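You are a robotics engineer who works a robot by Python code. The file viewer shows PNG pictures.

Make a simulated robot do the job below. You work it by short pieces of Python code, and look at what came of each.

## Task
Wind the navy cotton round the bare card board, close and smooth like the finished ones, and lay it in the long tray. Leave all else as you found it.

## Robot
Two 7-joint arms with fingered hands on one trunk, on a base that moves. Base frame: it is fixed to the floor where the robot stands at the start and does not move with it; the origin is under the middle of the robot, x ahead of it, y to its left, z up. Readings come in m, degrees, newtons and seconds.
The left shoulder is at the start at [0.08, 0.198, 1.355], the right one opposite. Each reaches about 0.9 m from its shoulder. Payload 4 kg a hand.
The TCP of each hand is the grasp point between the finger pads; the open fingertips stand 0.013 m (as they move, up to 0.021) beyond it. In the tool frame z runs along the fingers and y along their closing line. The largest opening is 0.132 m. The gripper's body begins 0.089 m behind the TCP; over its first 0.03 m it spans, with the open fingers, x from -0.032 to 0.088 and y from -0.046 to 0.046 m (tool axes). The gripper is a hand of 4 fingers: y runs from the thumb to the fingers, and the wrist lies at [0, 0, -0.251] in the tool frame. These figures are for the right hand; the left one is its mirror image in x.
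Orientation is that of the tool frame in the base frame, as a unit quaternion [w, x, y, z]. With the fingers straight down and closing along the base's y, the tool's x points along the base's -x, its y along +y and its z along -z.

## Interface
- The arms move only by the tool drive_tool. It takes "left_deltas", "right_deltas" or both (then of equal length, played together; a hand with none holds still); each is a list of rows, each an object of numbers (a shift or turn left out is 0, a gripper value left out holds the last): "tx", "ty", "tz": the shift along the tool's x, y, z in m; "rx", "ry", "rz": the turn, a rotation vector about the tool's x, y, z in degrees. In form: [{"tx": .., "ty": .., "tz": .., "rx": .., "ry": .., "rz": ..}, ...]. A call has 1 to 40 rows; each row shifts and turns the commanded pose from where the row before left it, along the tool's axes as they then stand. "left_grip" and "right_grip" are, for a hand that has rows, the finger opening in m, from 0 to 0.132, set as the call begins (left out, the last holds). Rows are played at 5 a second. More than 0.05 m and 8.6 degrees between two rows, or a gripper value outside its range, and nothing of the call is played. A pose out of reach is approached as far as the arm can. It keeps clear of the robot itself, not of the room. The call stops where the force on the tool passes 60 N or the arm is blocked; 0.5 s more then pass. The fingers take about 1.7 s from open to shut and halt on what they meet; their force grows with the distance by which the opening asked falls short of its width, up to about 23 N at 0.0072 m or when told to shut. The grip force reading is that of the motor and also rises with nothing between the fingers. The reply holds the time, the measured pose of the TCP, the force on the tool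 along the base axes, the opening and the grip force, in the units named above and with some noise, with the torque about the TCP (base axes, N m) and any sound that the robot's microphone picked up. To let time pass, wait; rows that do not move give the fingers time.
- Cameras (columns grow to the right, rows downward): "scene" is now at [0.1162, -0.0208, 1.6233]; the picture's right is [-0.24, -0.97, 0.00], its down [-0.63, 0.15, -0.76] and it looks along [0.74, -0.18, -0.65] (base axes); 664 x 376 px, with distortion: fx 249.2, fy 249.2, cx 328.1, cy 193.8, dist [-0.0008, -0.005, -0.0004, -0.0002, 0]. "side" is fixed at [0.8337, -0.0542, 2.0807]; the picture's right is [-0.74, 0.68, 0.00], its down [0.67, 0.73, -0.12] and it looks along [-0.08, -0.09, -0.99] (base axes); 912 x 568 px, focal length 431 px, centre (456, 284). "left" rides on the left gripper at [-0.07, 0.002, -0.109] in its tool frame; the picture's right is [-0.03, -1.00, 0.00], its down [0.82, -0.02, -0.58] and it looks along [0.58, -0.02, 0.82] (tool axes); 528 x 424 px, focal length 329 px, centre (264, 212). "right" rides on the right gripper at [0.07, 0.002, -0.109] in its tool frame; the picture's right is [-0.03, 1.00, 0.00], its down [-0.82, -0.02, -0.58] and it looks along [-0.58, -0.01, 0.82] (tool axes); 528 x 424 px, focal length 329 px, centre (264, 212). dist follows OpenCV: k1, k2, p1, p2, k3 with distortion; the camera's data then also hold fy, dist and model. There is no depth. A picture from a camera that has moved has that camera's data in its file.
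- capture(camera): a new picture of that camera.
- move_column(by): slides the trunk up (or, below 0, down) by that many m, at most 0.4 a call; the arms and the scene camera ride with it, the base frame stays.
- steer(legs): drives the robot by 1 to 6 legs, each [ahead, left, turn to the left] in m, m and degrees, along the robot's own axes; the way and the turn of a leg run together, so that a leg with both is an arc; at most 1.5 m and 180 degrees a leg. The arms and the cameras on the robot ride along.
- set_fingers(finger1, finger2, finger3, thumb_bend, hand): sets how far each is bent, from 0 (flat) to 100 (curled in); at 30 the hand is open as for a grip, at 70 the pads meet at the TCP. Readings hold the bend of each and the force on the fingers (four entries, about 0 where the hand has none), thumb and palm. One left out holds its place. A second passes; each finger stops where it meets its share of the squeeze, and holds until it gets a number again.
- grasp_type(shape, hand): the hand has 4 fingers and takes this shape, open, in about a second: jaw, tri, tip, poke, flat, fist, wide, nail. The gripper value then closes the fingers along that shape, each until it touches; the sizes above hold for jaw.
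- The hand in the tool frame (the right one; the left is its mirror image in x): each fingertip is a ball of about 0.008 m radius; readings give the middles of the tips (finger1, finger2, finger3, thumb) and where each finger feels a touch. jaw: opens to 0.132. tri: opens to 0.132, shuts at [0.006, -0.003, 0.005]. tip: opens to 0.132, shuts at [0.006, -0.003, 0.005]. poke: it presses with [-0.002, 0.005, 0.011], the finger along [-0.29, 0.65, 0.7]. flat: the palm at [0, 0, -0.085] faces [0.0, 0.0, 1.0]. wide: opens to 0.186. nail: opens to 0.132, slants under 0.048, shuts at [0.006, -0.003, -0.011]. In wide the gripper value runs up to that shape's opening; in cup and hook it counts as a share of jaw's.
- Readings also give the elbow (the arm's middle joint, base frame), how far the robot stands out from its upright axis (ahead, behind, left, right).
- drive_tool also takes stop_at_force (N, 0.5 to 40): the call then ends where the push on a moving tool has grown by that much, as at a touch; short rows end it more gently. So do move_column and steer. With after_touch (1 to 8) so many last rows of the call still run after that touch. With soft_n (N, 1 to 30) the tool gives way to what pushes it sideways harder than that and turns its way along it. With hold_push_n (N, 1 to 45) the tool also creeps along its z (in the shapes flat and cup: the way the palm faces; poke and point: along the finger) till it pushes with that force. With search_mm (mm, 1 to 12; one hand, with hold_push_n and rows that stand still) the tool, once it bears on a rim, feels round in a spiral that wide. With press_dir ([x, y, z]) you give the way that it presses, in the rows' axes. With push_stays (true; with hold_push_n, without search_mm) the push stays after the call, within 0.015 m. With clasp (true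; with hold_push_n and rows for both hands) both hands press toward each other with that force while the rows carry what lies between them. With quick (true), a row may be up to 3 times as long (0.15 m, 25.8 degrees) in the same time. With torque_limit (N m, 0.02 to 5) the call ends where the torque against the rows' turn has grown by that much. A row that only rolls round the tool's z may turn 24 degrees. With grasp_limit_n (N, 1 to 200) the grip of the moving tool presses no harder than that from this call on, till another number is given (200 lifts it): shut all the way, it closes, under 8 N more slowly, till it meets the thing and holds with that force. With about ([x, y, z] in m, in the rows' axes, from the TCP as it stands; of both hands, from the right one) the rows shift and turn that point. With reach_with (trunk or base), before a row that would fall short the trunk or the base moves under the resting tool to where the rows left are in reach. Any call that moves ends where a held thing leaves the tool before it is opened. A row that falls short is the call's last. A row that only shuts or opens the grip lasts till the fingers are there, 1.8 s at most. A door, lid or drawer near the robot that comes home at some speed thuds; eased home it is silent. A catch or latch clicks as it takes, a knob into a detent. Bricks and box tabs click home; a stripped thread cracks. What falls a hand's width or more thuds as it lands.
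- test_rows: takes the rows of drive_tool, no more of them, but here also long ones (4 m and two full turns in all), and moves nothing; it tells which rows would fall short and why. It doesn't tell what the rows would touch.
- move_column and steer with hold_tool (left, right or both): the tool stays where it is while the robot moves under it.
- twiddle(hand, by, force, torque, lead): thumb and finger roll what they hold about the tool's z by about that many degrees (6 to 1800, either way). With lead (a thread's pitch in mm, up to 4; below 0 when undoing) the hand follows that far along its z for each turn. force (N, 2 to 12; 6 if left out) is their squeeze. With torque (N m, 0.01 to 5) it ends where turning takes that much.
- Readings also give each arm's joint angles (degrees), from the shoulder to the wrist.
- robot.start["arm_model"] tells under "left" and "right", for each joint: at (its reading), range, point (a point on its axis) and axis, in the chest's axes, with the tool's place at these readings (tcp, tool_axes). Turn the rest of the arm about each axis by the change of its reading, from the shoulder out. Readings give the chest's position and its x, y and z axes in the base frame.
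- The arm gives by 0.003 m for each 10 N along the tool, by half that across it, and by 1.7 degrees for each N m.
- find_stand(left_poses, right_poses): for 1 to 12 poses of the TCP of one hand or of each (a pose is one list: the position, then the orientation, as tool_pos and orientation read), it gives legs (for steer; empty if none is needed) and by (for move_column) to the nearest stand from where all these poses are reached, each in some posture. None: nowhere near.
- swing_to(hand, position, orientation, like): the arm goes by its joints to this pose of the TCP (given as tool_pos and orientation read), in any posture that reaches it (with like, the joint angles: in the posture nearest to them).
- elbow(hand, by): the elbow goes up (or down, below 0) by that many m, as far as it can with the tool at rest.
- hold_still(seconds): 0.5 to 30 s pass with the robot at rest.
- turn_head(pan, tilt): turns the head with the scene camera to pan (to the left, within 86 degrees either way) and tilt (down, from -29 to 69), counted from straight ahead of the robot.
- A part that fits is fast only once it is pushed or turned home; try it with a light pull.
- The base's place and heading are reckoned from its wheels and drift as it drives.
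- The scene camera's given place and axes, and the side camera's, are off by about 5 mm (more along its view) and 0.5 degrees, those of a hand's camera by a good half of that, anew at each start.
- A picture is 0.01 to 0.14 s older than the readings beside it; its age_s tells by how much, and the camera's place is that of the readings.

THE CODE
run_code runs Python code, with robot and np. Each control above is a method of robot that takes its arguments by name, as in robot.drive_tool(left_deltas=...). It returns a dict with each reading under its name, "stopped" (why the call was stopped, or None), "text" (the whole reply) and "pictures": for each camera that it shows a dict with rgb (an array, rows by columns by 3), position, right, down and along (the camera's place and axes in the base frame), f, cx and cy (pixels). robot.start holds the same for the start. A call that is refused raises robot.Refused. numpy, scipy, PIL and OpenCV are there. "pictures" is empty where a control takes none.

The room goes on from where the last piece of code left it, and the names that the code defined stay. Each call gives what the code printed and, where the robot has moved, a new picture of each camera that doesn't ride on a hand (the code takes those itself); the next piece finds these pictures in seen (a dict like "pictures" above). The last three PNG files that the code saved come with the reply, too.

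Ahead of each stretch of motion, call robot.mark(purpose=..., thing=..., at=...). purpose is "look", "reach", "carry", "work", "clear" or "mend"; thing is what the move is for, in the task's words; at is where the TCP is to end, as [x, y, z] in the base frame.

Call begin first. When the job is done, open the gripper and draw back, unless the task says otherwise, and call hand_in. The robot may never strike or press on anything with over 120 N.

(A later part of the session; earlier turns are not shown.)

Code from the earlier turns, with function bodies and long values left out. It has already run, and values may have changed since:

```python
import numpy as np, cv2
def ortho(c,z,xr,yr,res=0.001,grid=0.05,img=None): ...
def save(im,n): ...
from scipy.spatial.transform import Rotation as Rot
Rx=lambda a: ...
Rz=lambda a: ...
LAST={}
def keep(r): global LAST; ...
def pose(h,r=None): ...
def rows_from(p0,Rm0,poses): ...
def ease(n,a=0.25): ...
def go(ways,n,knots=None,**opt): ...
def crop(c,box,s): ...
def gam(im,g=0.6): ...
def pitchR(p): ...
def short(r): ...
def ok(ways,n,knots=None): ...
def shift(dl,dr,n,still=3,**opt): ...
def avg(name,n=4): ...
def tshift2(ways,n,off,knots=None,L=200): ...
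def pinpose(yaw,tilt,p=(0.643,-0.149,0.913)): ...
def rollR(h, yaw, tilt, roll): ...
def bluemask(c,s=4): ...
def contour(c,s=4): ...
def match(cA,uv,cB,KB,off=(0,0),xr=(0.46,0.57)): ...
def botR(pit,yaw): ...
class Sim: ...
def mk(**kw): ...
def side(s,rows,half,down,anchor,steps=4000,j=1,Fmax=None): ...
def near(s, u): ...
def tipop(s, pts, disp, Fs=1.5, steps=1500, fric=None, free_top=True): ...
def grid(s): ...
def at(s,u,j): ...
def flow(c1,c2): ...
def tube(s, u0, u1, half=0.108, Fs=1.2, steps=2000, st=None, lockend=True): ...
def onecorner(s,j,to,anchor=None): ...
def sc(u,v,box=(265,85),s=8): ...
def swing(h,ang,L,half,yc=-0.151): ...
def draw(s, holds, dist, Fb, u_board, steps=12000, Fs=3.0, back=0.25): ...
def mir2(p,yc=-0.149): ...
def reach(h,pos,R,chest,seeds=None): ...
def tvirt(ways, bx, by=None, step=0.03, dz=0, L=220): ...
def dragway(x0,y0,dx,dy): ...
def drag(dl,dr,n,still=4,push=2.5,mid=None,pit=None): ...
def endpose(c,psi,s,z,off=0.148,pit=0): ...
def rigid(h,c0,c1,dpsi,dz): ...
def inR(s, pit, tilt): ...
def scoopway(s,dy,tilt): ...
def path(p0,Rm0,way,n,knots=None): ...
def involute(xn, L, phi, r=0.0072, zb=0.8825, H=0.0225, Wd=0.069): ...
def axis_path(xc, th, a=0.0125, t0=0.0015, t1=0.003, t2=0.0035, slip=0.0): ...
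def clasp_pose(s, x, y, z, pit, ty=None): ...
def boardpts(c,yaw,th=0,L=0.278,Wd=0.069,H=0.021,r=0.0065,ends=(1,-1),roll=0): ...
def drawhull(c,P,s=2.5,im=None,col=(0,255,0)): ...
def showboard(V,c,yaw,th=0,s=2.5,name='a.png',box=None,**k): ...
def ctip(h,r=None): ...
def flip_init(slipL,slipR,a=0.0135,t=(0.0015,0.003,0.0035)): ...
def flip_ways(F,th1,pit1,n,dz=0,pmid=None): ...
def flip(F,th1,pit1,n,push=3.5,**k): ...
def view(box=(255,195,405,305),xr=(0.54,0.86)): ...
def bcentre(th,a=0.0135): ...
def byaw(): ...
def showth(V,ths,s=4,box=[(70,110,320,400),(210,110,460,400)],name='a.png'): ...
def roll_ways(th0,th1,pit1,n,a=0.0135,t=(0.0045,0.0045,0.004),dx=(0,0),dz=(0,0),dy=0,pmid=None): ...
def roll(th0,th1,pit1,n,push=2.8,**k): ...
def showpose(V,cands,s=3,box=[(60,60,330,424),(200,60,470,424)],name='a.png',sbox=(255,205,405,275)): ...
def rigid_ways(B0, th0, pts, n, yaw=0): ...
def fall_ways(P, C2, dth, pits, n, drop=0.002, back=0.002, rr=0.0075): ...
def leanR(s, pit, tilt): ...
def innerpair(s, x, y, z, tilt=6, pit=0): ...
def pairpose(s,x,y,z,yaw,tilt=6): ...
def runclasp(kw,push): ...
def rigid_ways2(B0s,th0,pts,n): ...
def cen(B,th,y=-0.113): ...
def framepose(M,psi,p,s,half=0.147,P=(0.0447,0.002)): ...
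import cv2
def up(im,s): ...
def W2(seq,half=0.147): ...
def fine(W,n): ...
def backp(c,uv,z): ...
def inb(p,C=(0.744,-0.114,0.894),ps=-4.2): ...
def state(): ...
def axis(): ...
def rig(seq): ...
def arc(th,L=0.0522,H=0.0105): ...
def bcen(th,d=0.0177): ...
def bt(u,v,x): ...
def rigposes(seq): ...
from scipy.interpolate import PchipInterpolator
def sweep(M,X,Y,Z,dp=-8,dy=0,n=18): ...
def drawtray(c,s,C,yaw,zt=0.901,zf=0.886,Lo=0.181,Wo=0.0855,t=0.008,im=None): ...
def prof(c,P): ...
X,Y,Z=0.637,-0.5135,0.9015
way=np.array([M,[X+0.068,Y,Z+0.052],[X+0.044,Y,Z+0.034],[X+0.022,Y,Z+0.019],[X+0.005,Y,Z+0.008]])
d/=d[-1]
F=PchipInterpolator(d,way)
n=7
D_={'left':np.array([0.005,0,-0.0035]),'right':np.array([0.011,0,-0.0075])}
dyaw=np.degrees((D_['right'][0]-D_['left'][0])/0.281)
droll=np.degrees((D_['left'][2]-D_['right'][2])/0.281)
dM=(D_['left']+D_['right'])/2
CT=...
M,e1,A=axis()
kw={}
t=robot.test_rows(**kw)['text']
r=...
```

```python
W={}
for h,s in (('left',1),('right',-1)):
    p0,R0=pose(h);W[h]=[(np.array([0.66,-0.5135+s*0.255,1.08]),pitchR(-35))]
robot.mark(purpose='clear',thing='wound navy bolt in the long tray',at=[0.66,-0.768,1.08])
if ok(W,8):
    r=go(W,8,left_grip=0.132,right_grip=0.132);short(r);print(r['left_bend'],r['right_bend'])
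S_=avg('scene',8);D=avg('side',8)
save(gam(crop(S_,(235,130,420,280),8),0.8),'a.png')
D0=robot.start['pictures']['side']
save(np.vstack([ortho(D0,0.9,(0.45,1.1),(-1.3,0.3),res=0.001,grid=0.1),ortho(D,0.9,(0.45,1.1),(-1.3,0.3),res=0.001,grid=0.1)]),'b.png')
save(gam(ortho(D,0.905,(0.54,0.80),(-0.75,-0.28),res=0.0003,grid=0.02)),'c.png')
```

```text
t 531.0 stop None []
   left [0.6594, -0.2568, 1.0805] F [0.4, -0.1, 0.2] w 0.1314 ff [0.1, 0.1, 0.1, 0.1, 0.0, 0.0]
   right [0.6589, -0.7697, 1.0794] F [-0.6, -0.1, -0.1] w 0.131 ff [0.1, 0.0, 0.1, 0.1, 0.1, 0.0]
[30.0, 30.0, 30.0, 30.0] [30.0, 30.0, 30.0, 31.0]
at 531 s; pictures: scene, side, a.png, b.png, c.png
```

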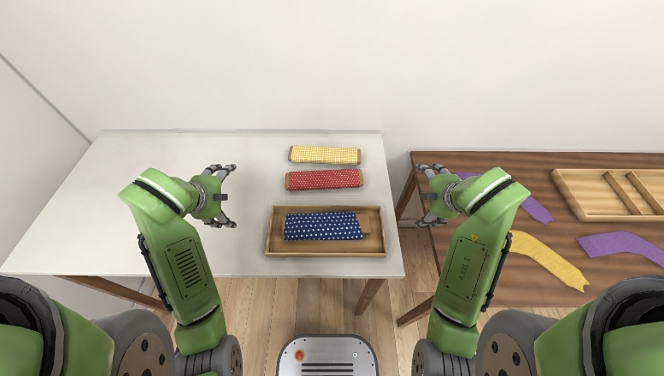

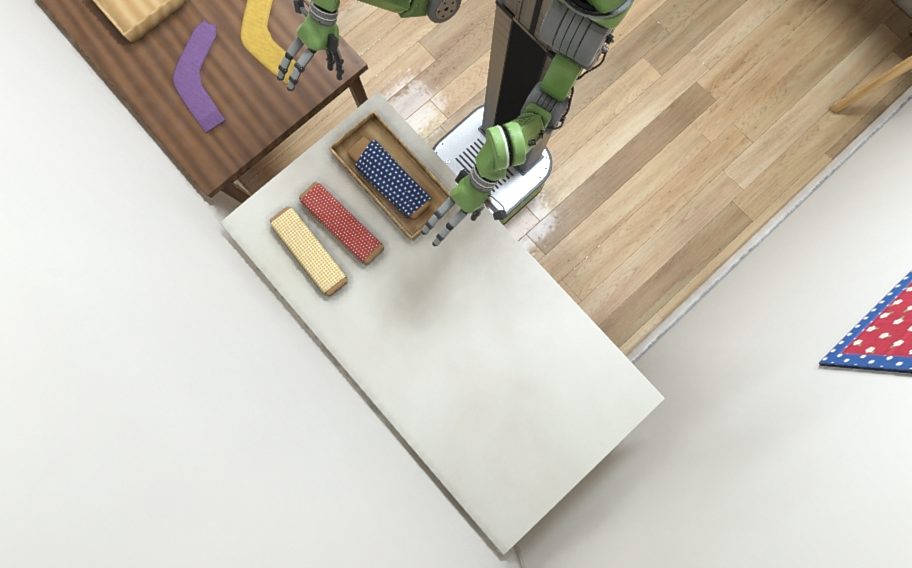

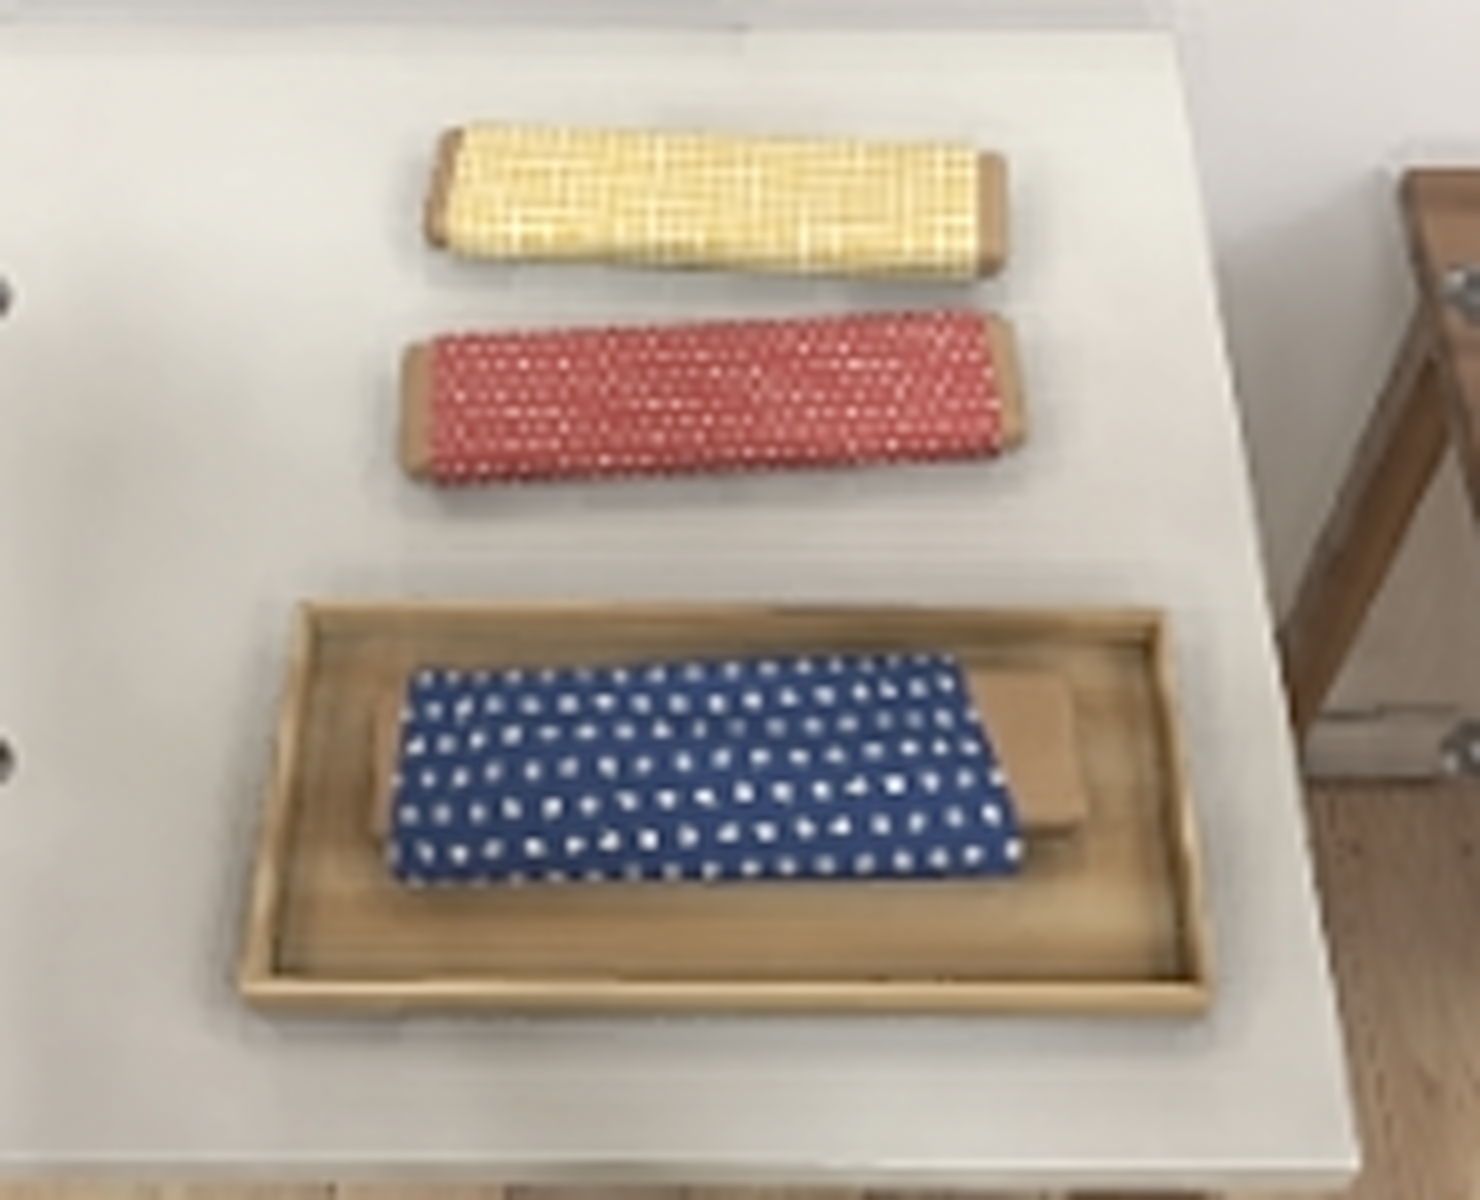

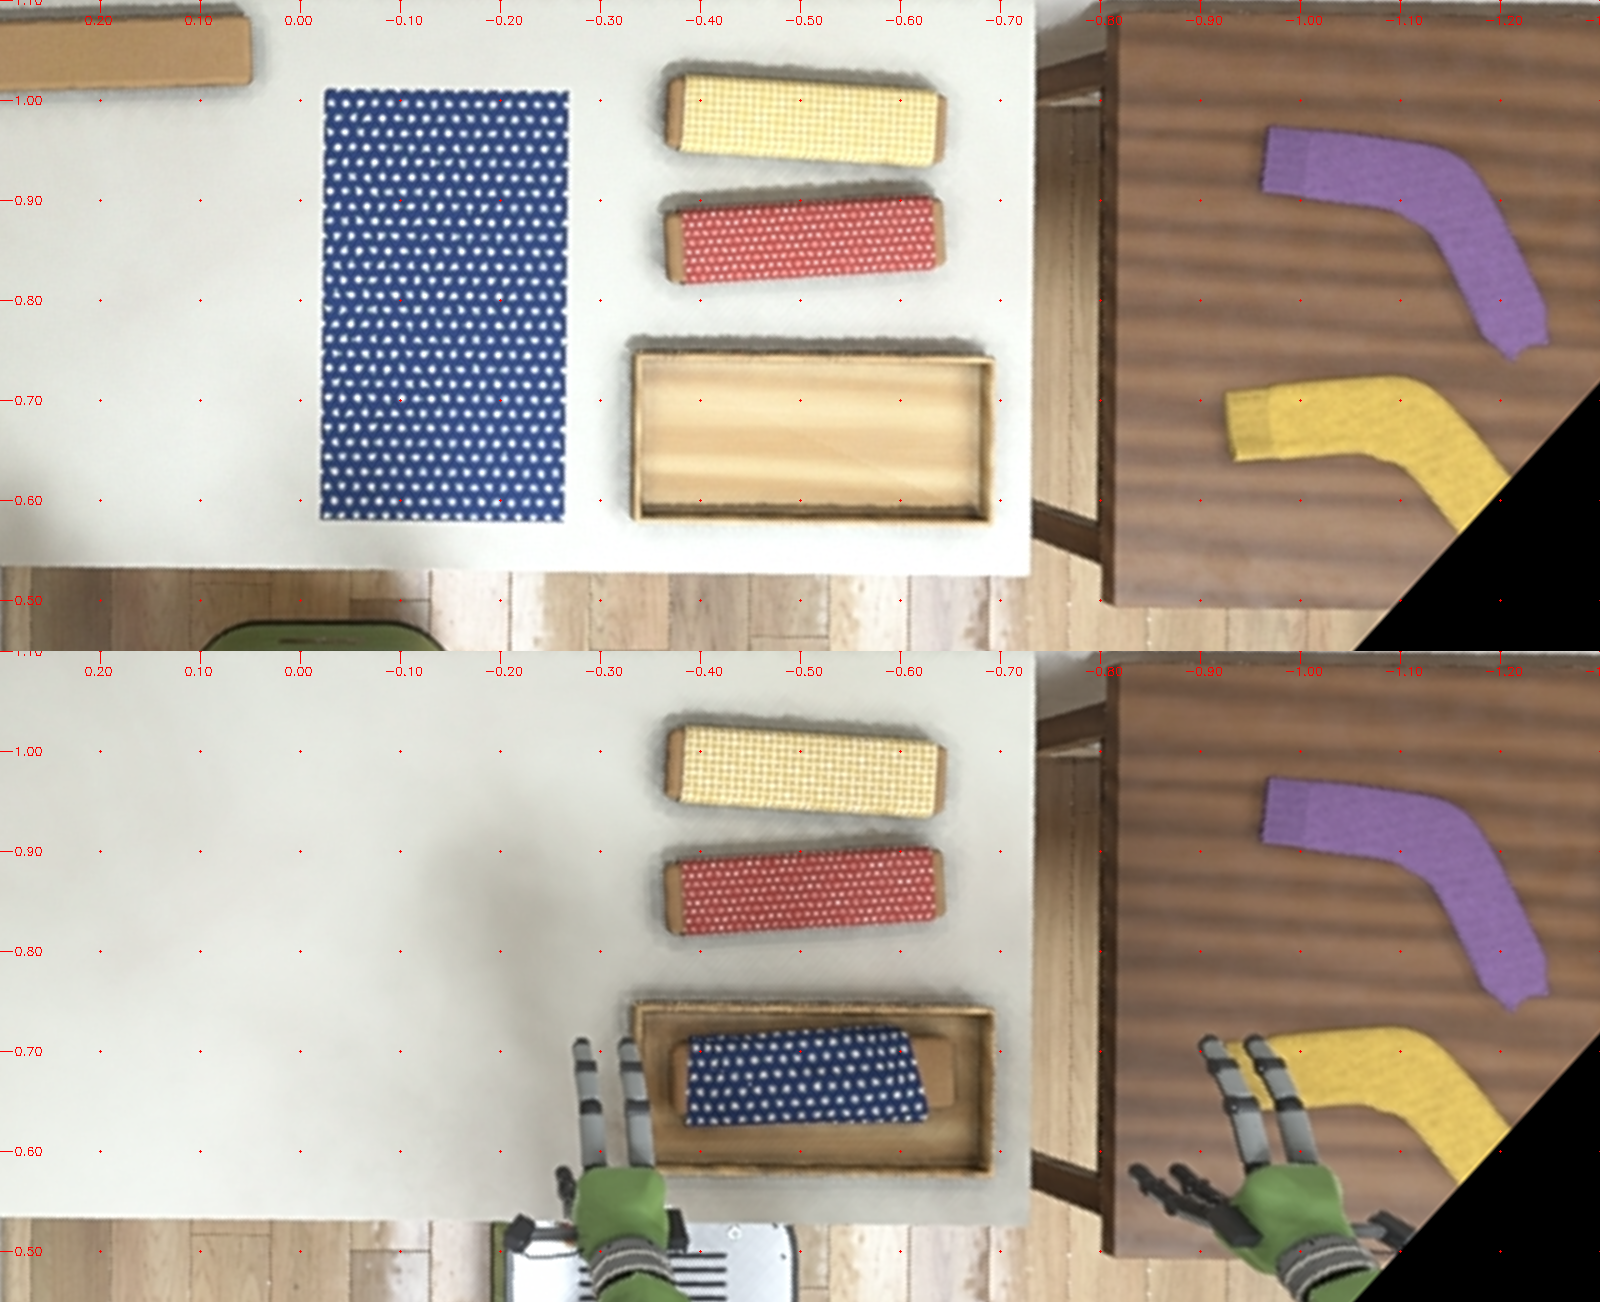

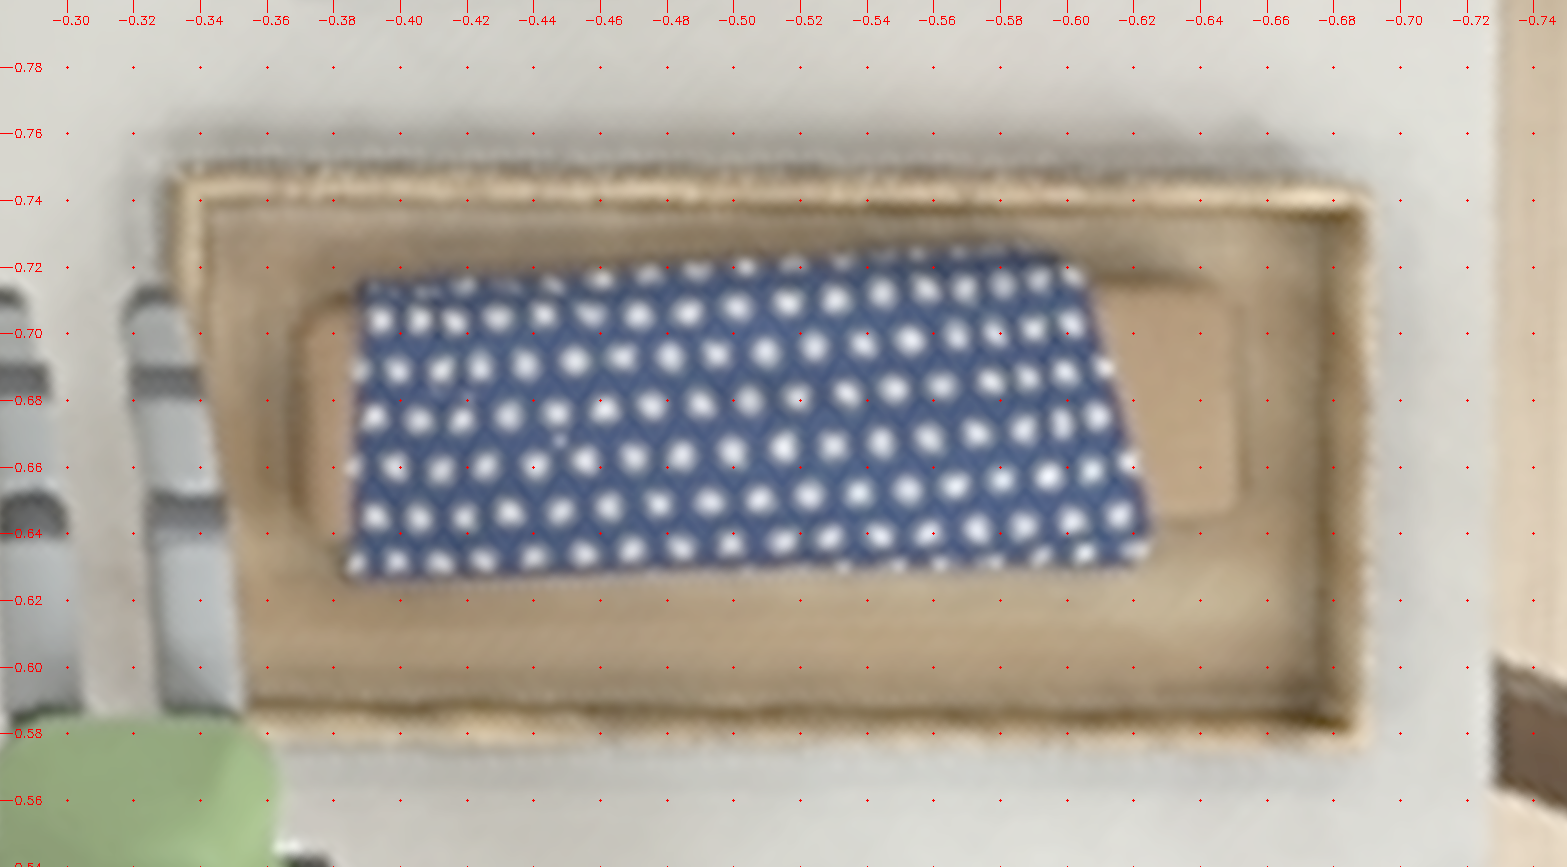

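```python
Vs=[k for k in ['V%d'%i for i in range(1,35)] if k in globals()]
for k in Vs:
    v=globals()[k];print(k,list(v.keys()),end='; ')
def tile(keys,name,xr=(0.52,1.02),res=0.0011):
    ims=[]
    for k in keys:
        v=globals()[k];c=v.get('d') or v.get('side')
        if c is None: continue
        im=np.ascontiguousarray(gam(ortho(c,0.89,xr,(-0.30,0.06),res=res,grid=None),0.8));cv2.putText(im,k,(5,20),0,0.7,(255,0,0),2);ims.append(im)
    while len(ims)%5: ims.append(np.zeros_like(ims[0]))
    save(np.vstack([np.hstack(ims[i:i+5]) for i in range(0,len(ims),5)]),name)
kk=[k for k in Vs if (globals()[k].get('d') or globals()[k].get('side')) is not None];print(kk)
tile(kk[:15],'a.png')
if len(kk)>15: tile(kk[15:30],'b.png')
```

```text
V1 ['l', 'r', 's', 'd']; V2 ['l', 's']; V3 ['l', 'l2']; V4 ['l', 's', 'd', 'r']; V5 ['l', 's', 'd', 'r']; V6 ['l', 'r']; V7 ['l', 'r']; V8 ['l', 'r', 's']; V9 ['l', 'r', 's']; V10 ['s', 'd']; V11 ['l', 'r']; V12 ['l', 'r']; V13 ['l', 'r']; V14 ['l', 'r']; V15 ['l', 'r']; V16 ['l', 'r']; V17 ['l', 'r']; V18 ['l', 'r']; V19 ['l', 'r', 'd']; V20 ['l', 'r', 'd', 's']; V21 ['l', 'r', 'd', 's']; V22 ['l', 'r', 'd', 's']; V23 ['l', 'r']; V24 ['l', 'r', 'd', 's']; V25 ['l', 'r', 'd', 's']; V26 ['l', 'r', 'd', 's']; V27 ['l', 'r']; V28 ['l', 'r', 's']; V29 ['l', 'r', 's', 'd']; V30 ['l', 'r', 'd', 's']; V31 ['l', 'r', 'd', 's']; V32 ['l', 'r']; V33 ['l', 'r', 'd', 's']; V34 ['l', 'r', 'd', 's']; ['V1', 'V4', 'V5', 'V10', 'V19', 'V20', 'V21', 'V22', 'V24', 'V25', 'V26', 'V29', 'V30', 'V31', 'V33', 'V34']
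at 531 s; pictures: a.png, b.png
```

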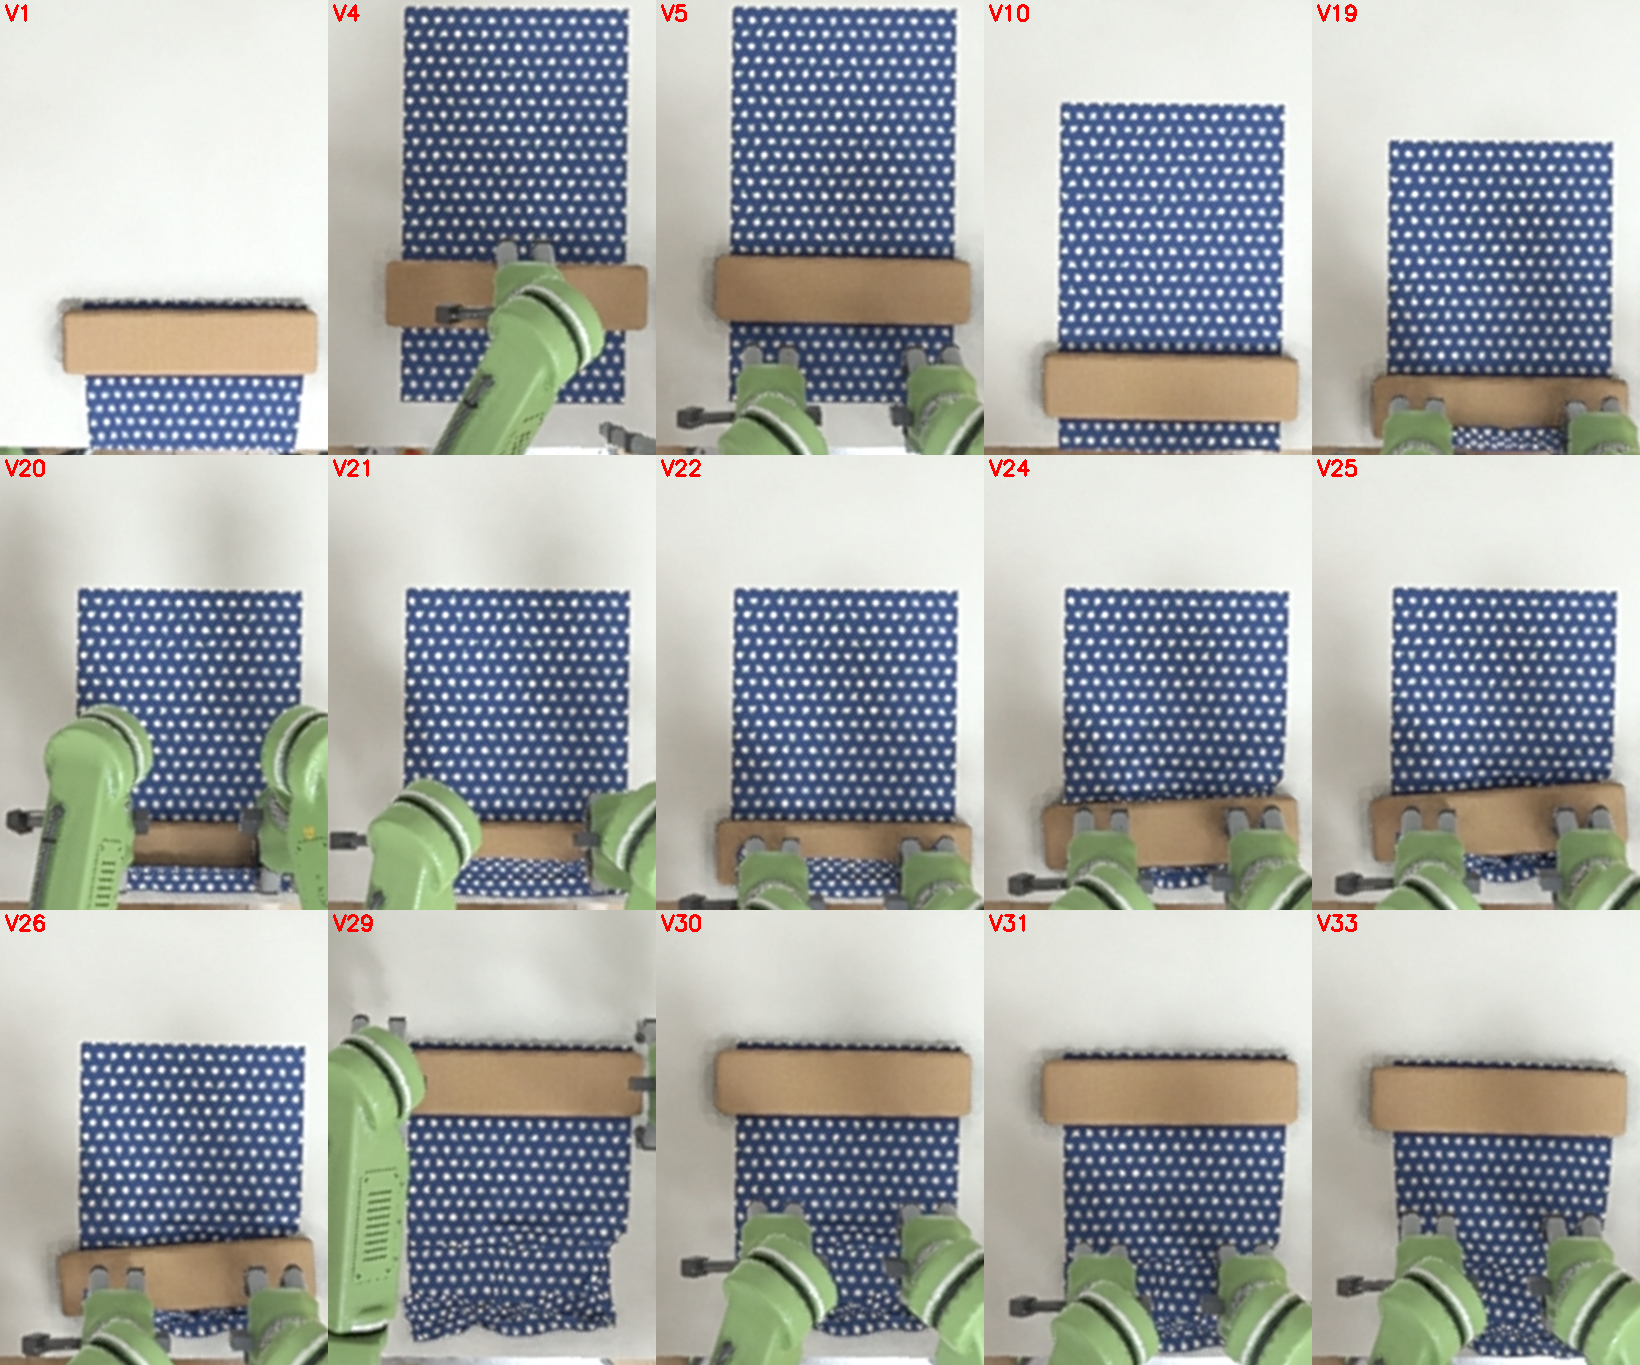

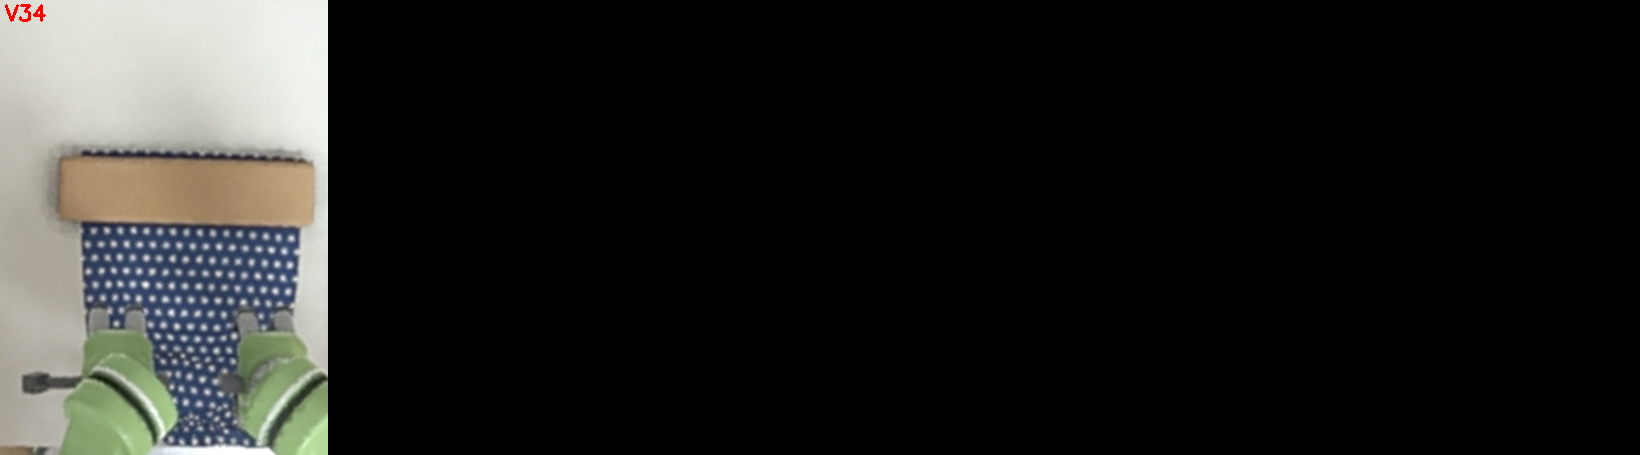

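```python
found=[]
def isc(c): return isinstance(c,dict) and 'rgb' in c and np.shape(c['rgb'])[:2]==(568,912)
for k,v in list(globals().items()):
    if isc(v): found.append((k,v))
    elif isinstance(v,dict) and k not in Vs:
        for kk_,c in v.items():
            if isc(c): found.append((k+'.'+str(kk_),c))
print([k for k,_ in found])
ims=[]
for k,c in found[:20]:
    im=np.ascontiguousarray(gam(ortho(c,0.89,(0.48,0.98),(-0.30,0.06),res=0.0011,grid=None),0.8));cv2.putText(im,k,(5,20),0,0.7,(255,0,0),2);ims.append(im)
while len(ims)%5: ims.append(np.zeros_like(ims[0]))
save(np.vstack([np.hstack(ims[i:i+5]) for i in range(0,len(ims),5)]),'a.png')
```

```text
['seen.side', 'v.d', 'sd', 'D', 'V.d', 'S0.side', 'V42.d', 'V43.d', 'V44.d', 'V45.d', 'D0']
at 531 s; pictures: a.png
```

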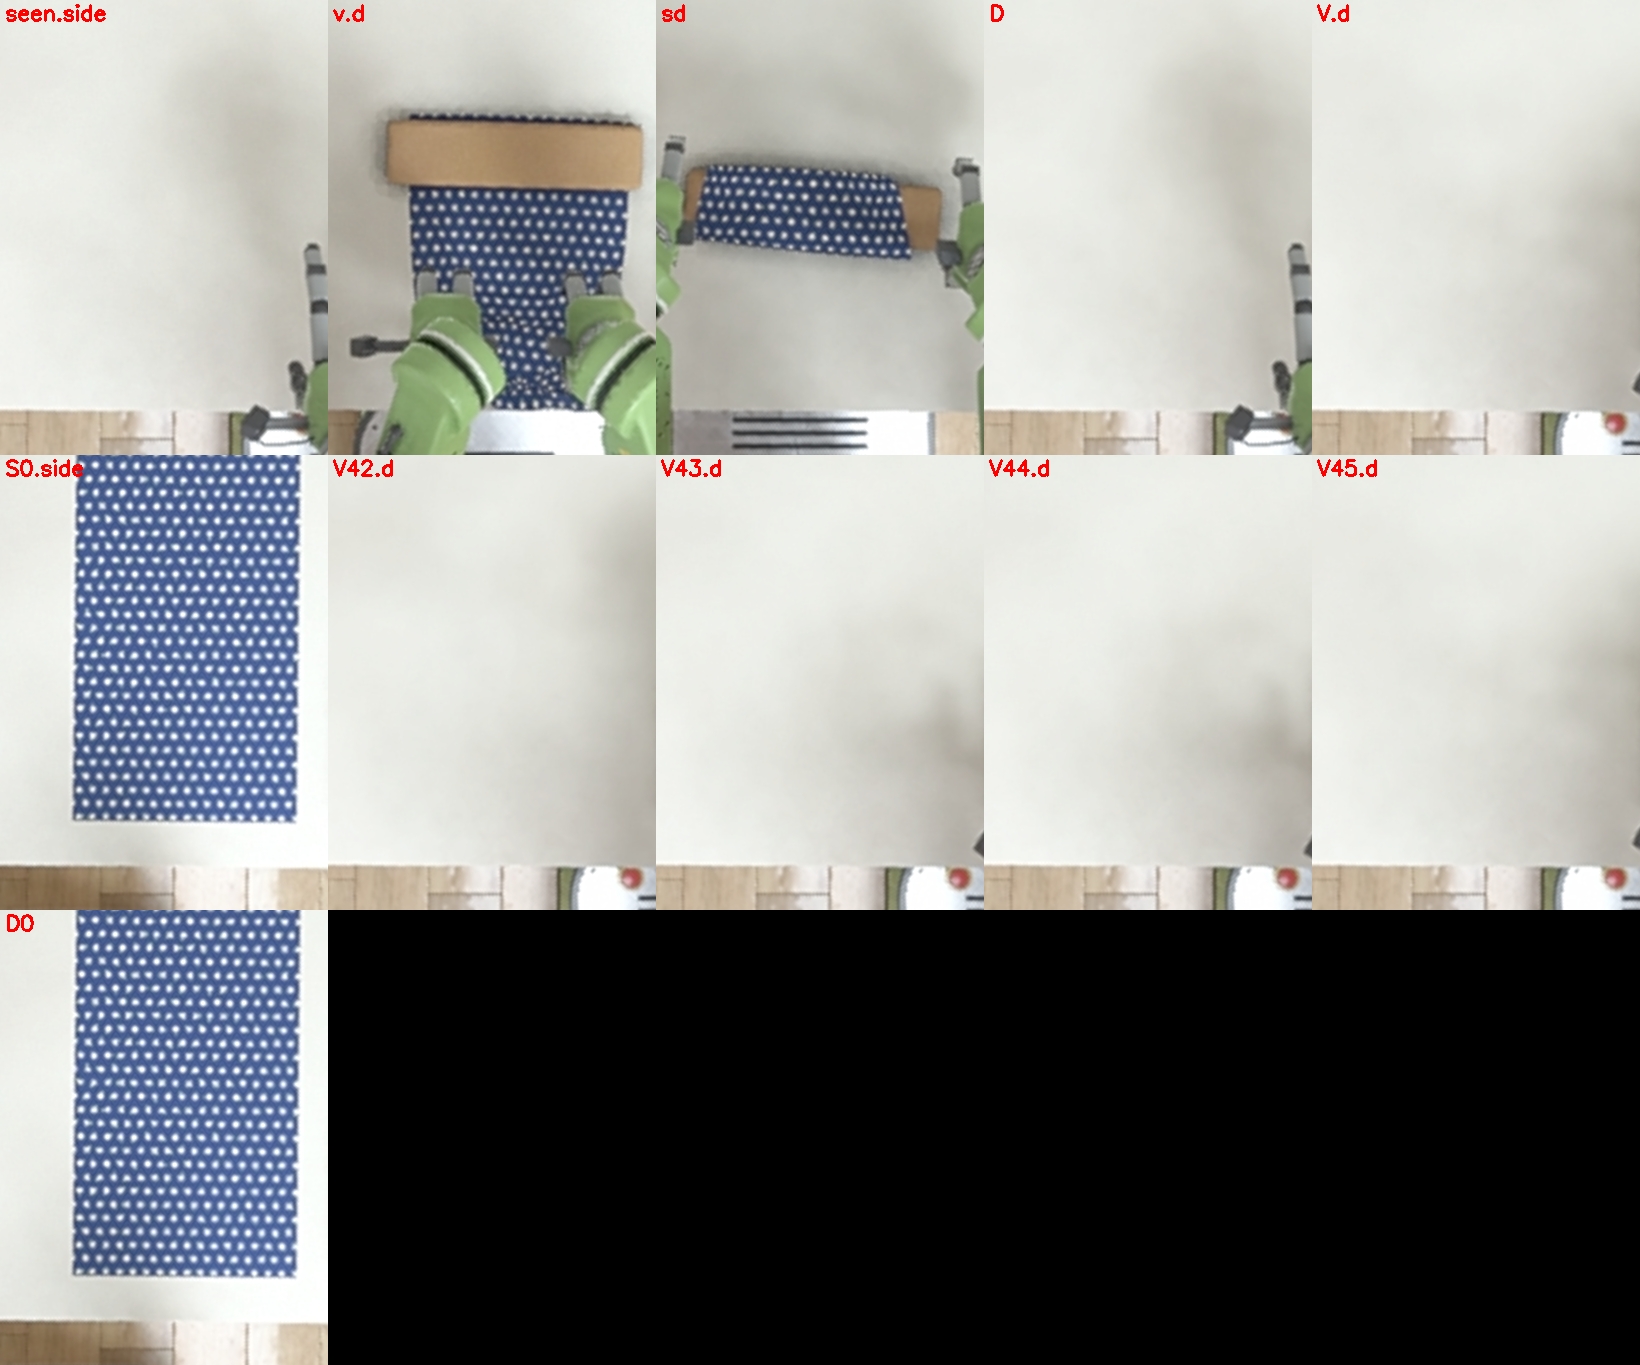

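Request:
hand_in()

```text
Handed in.
```

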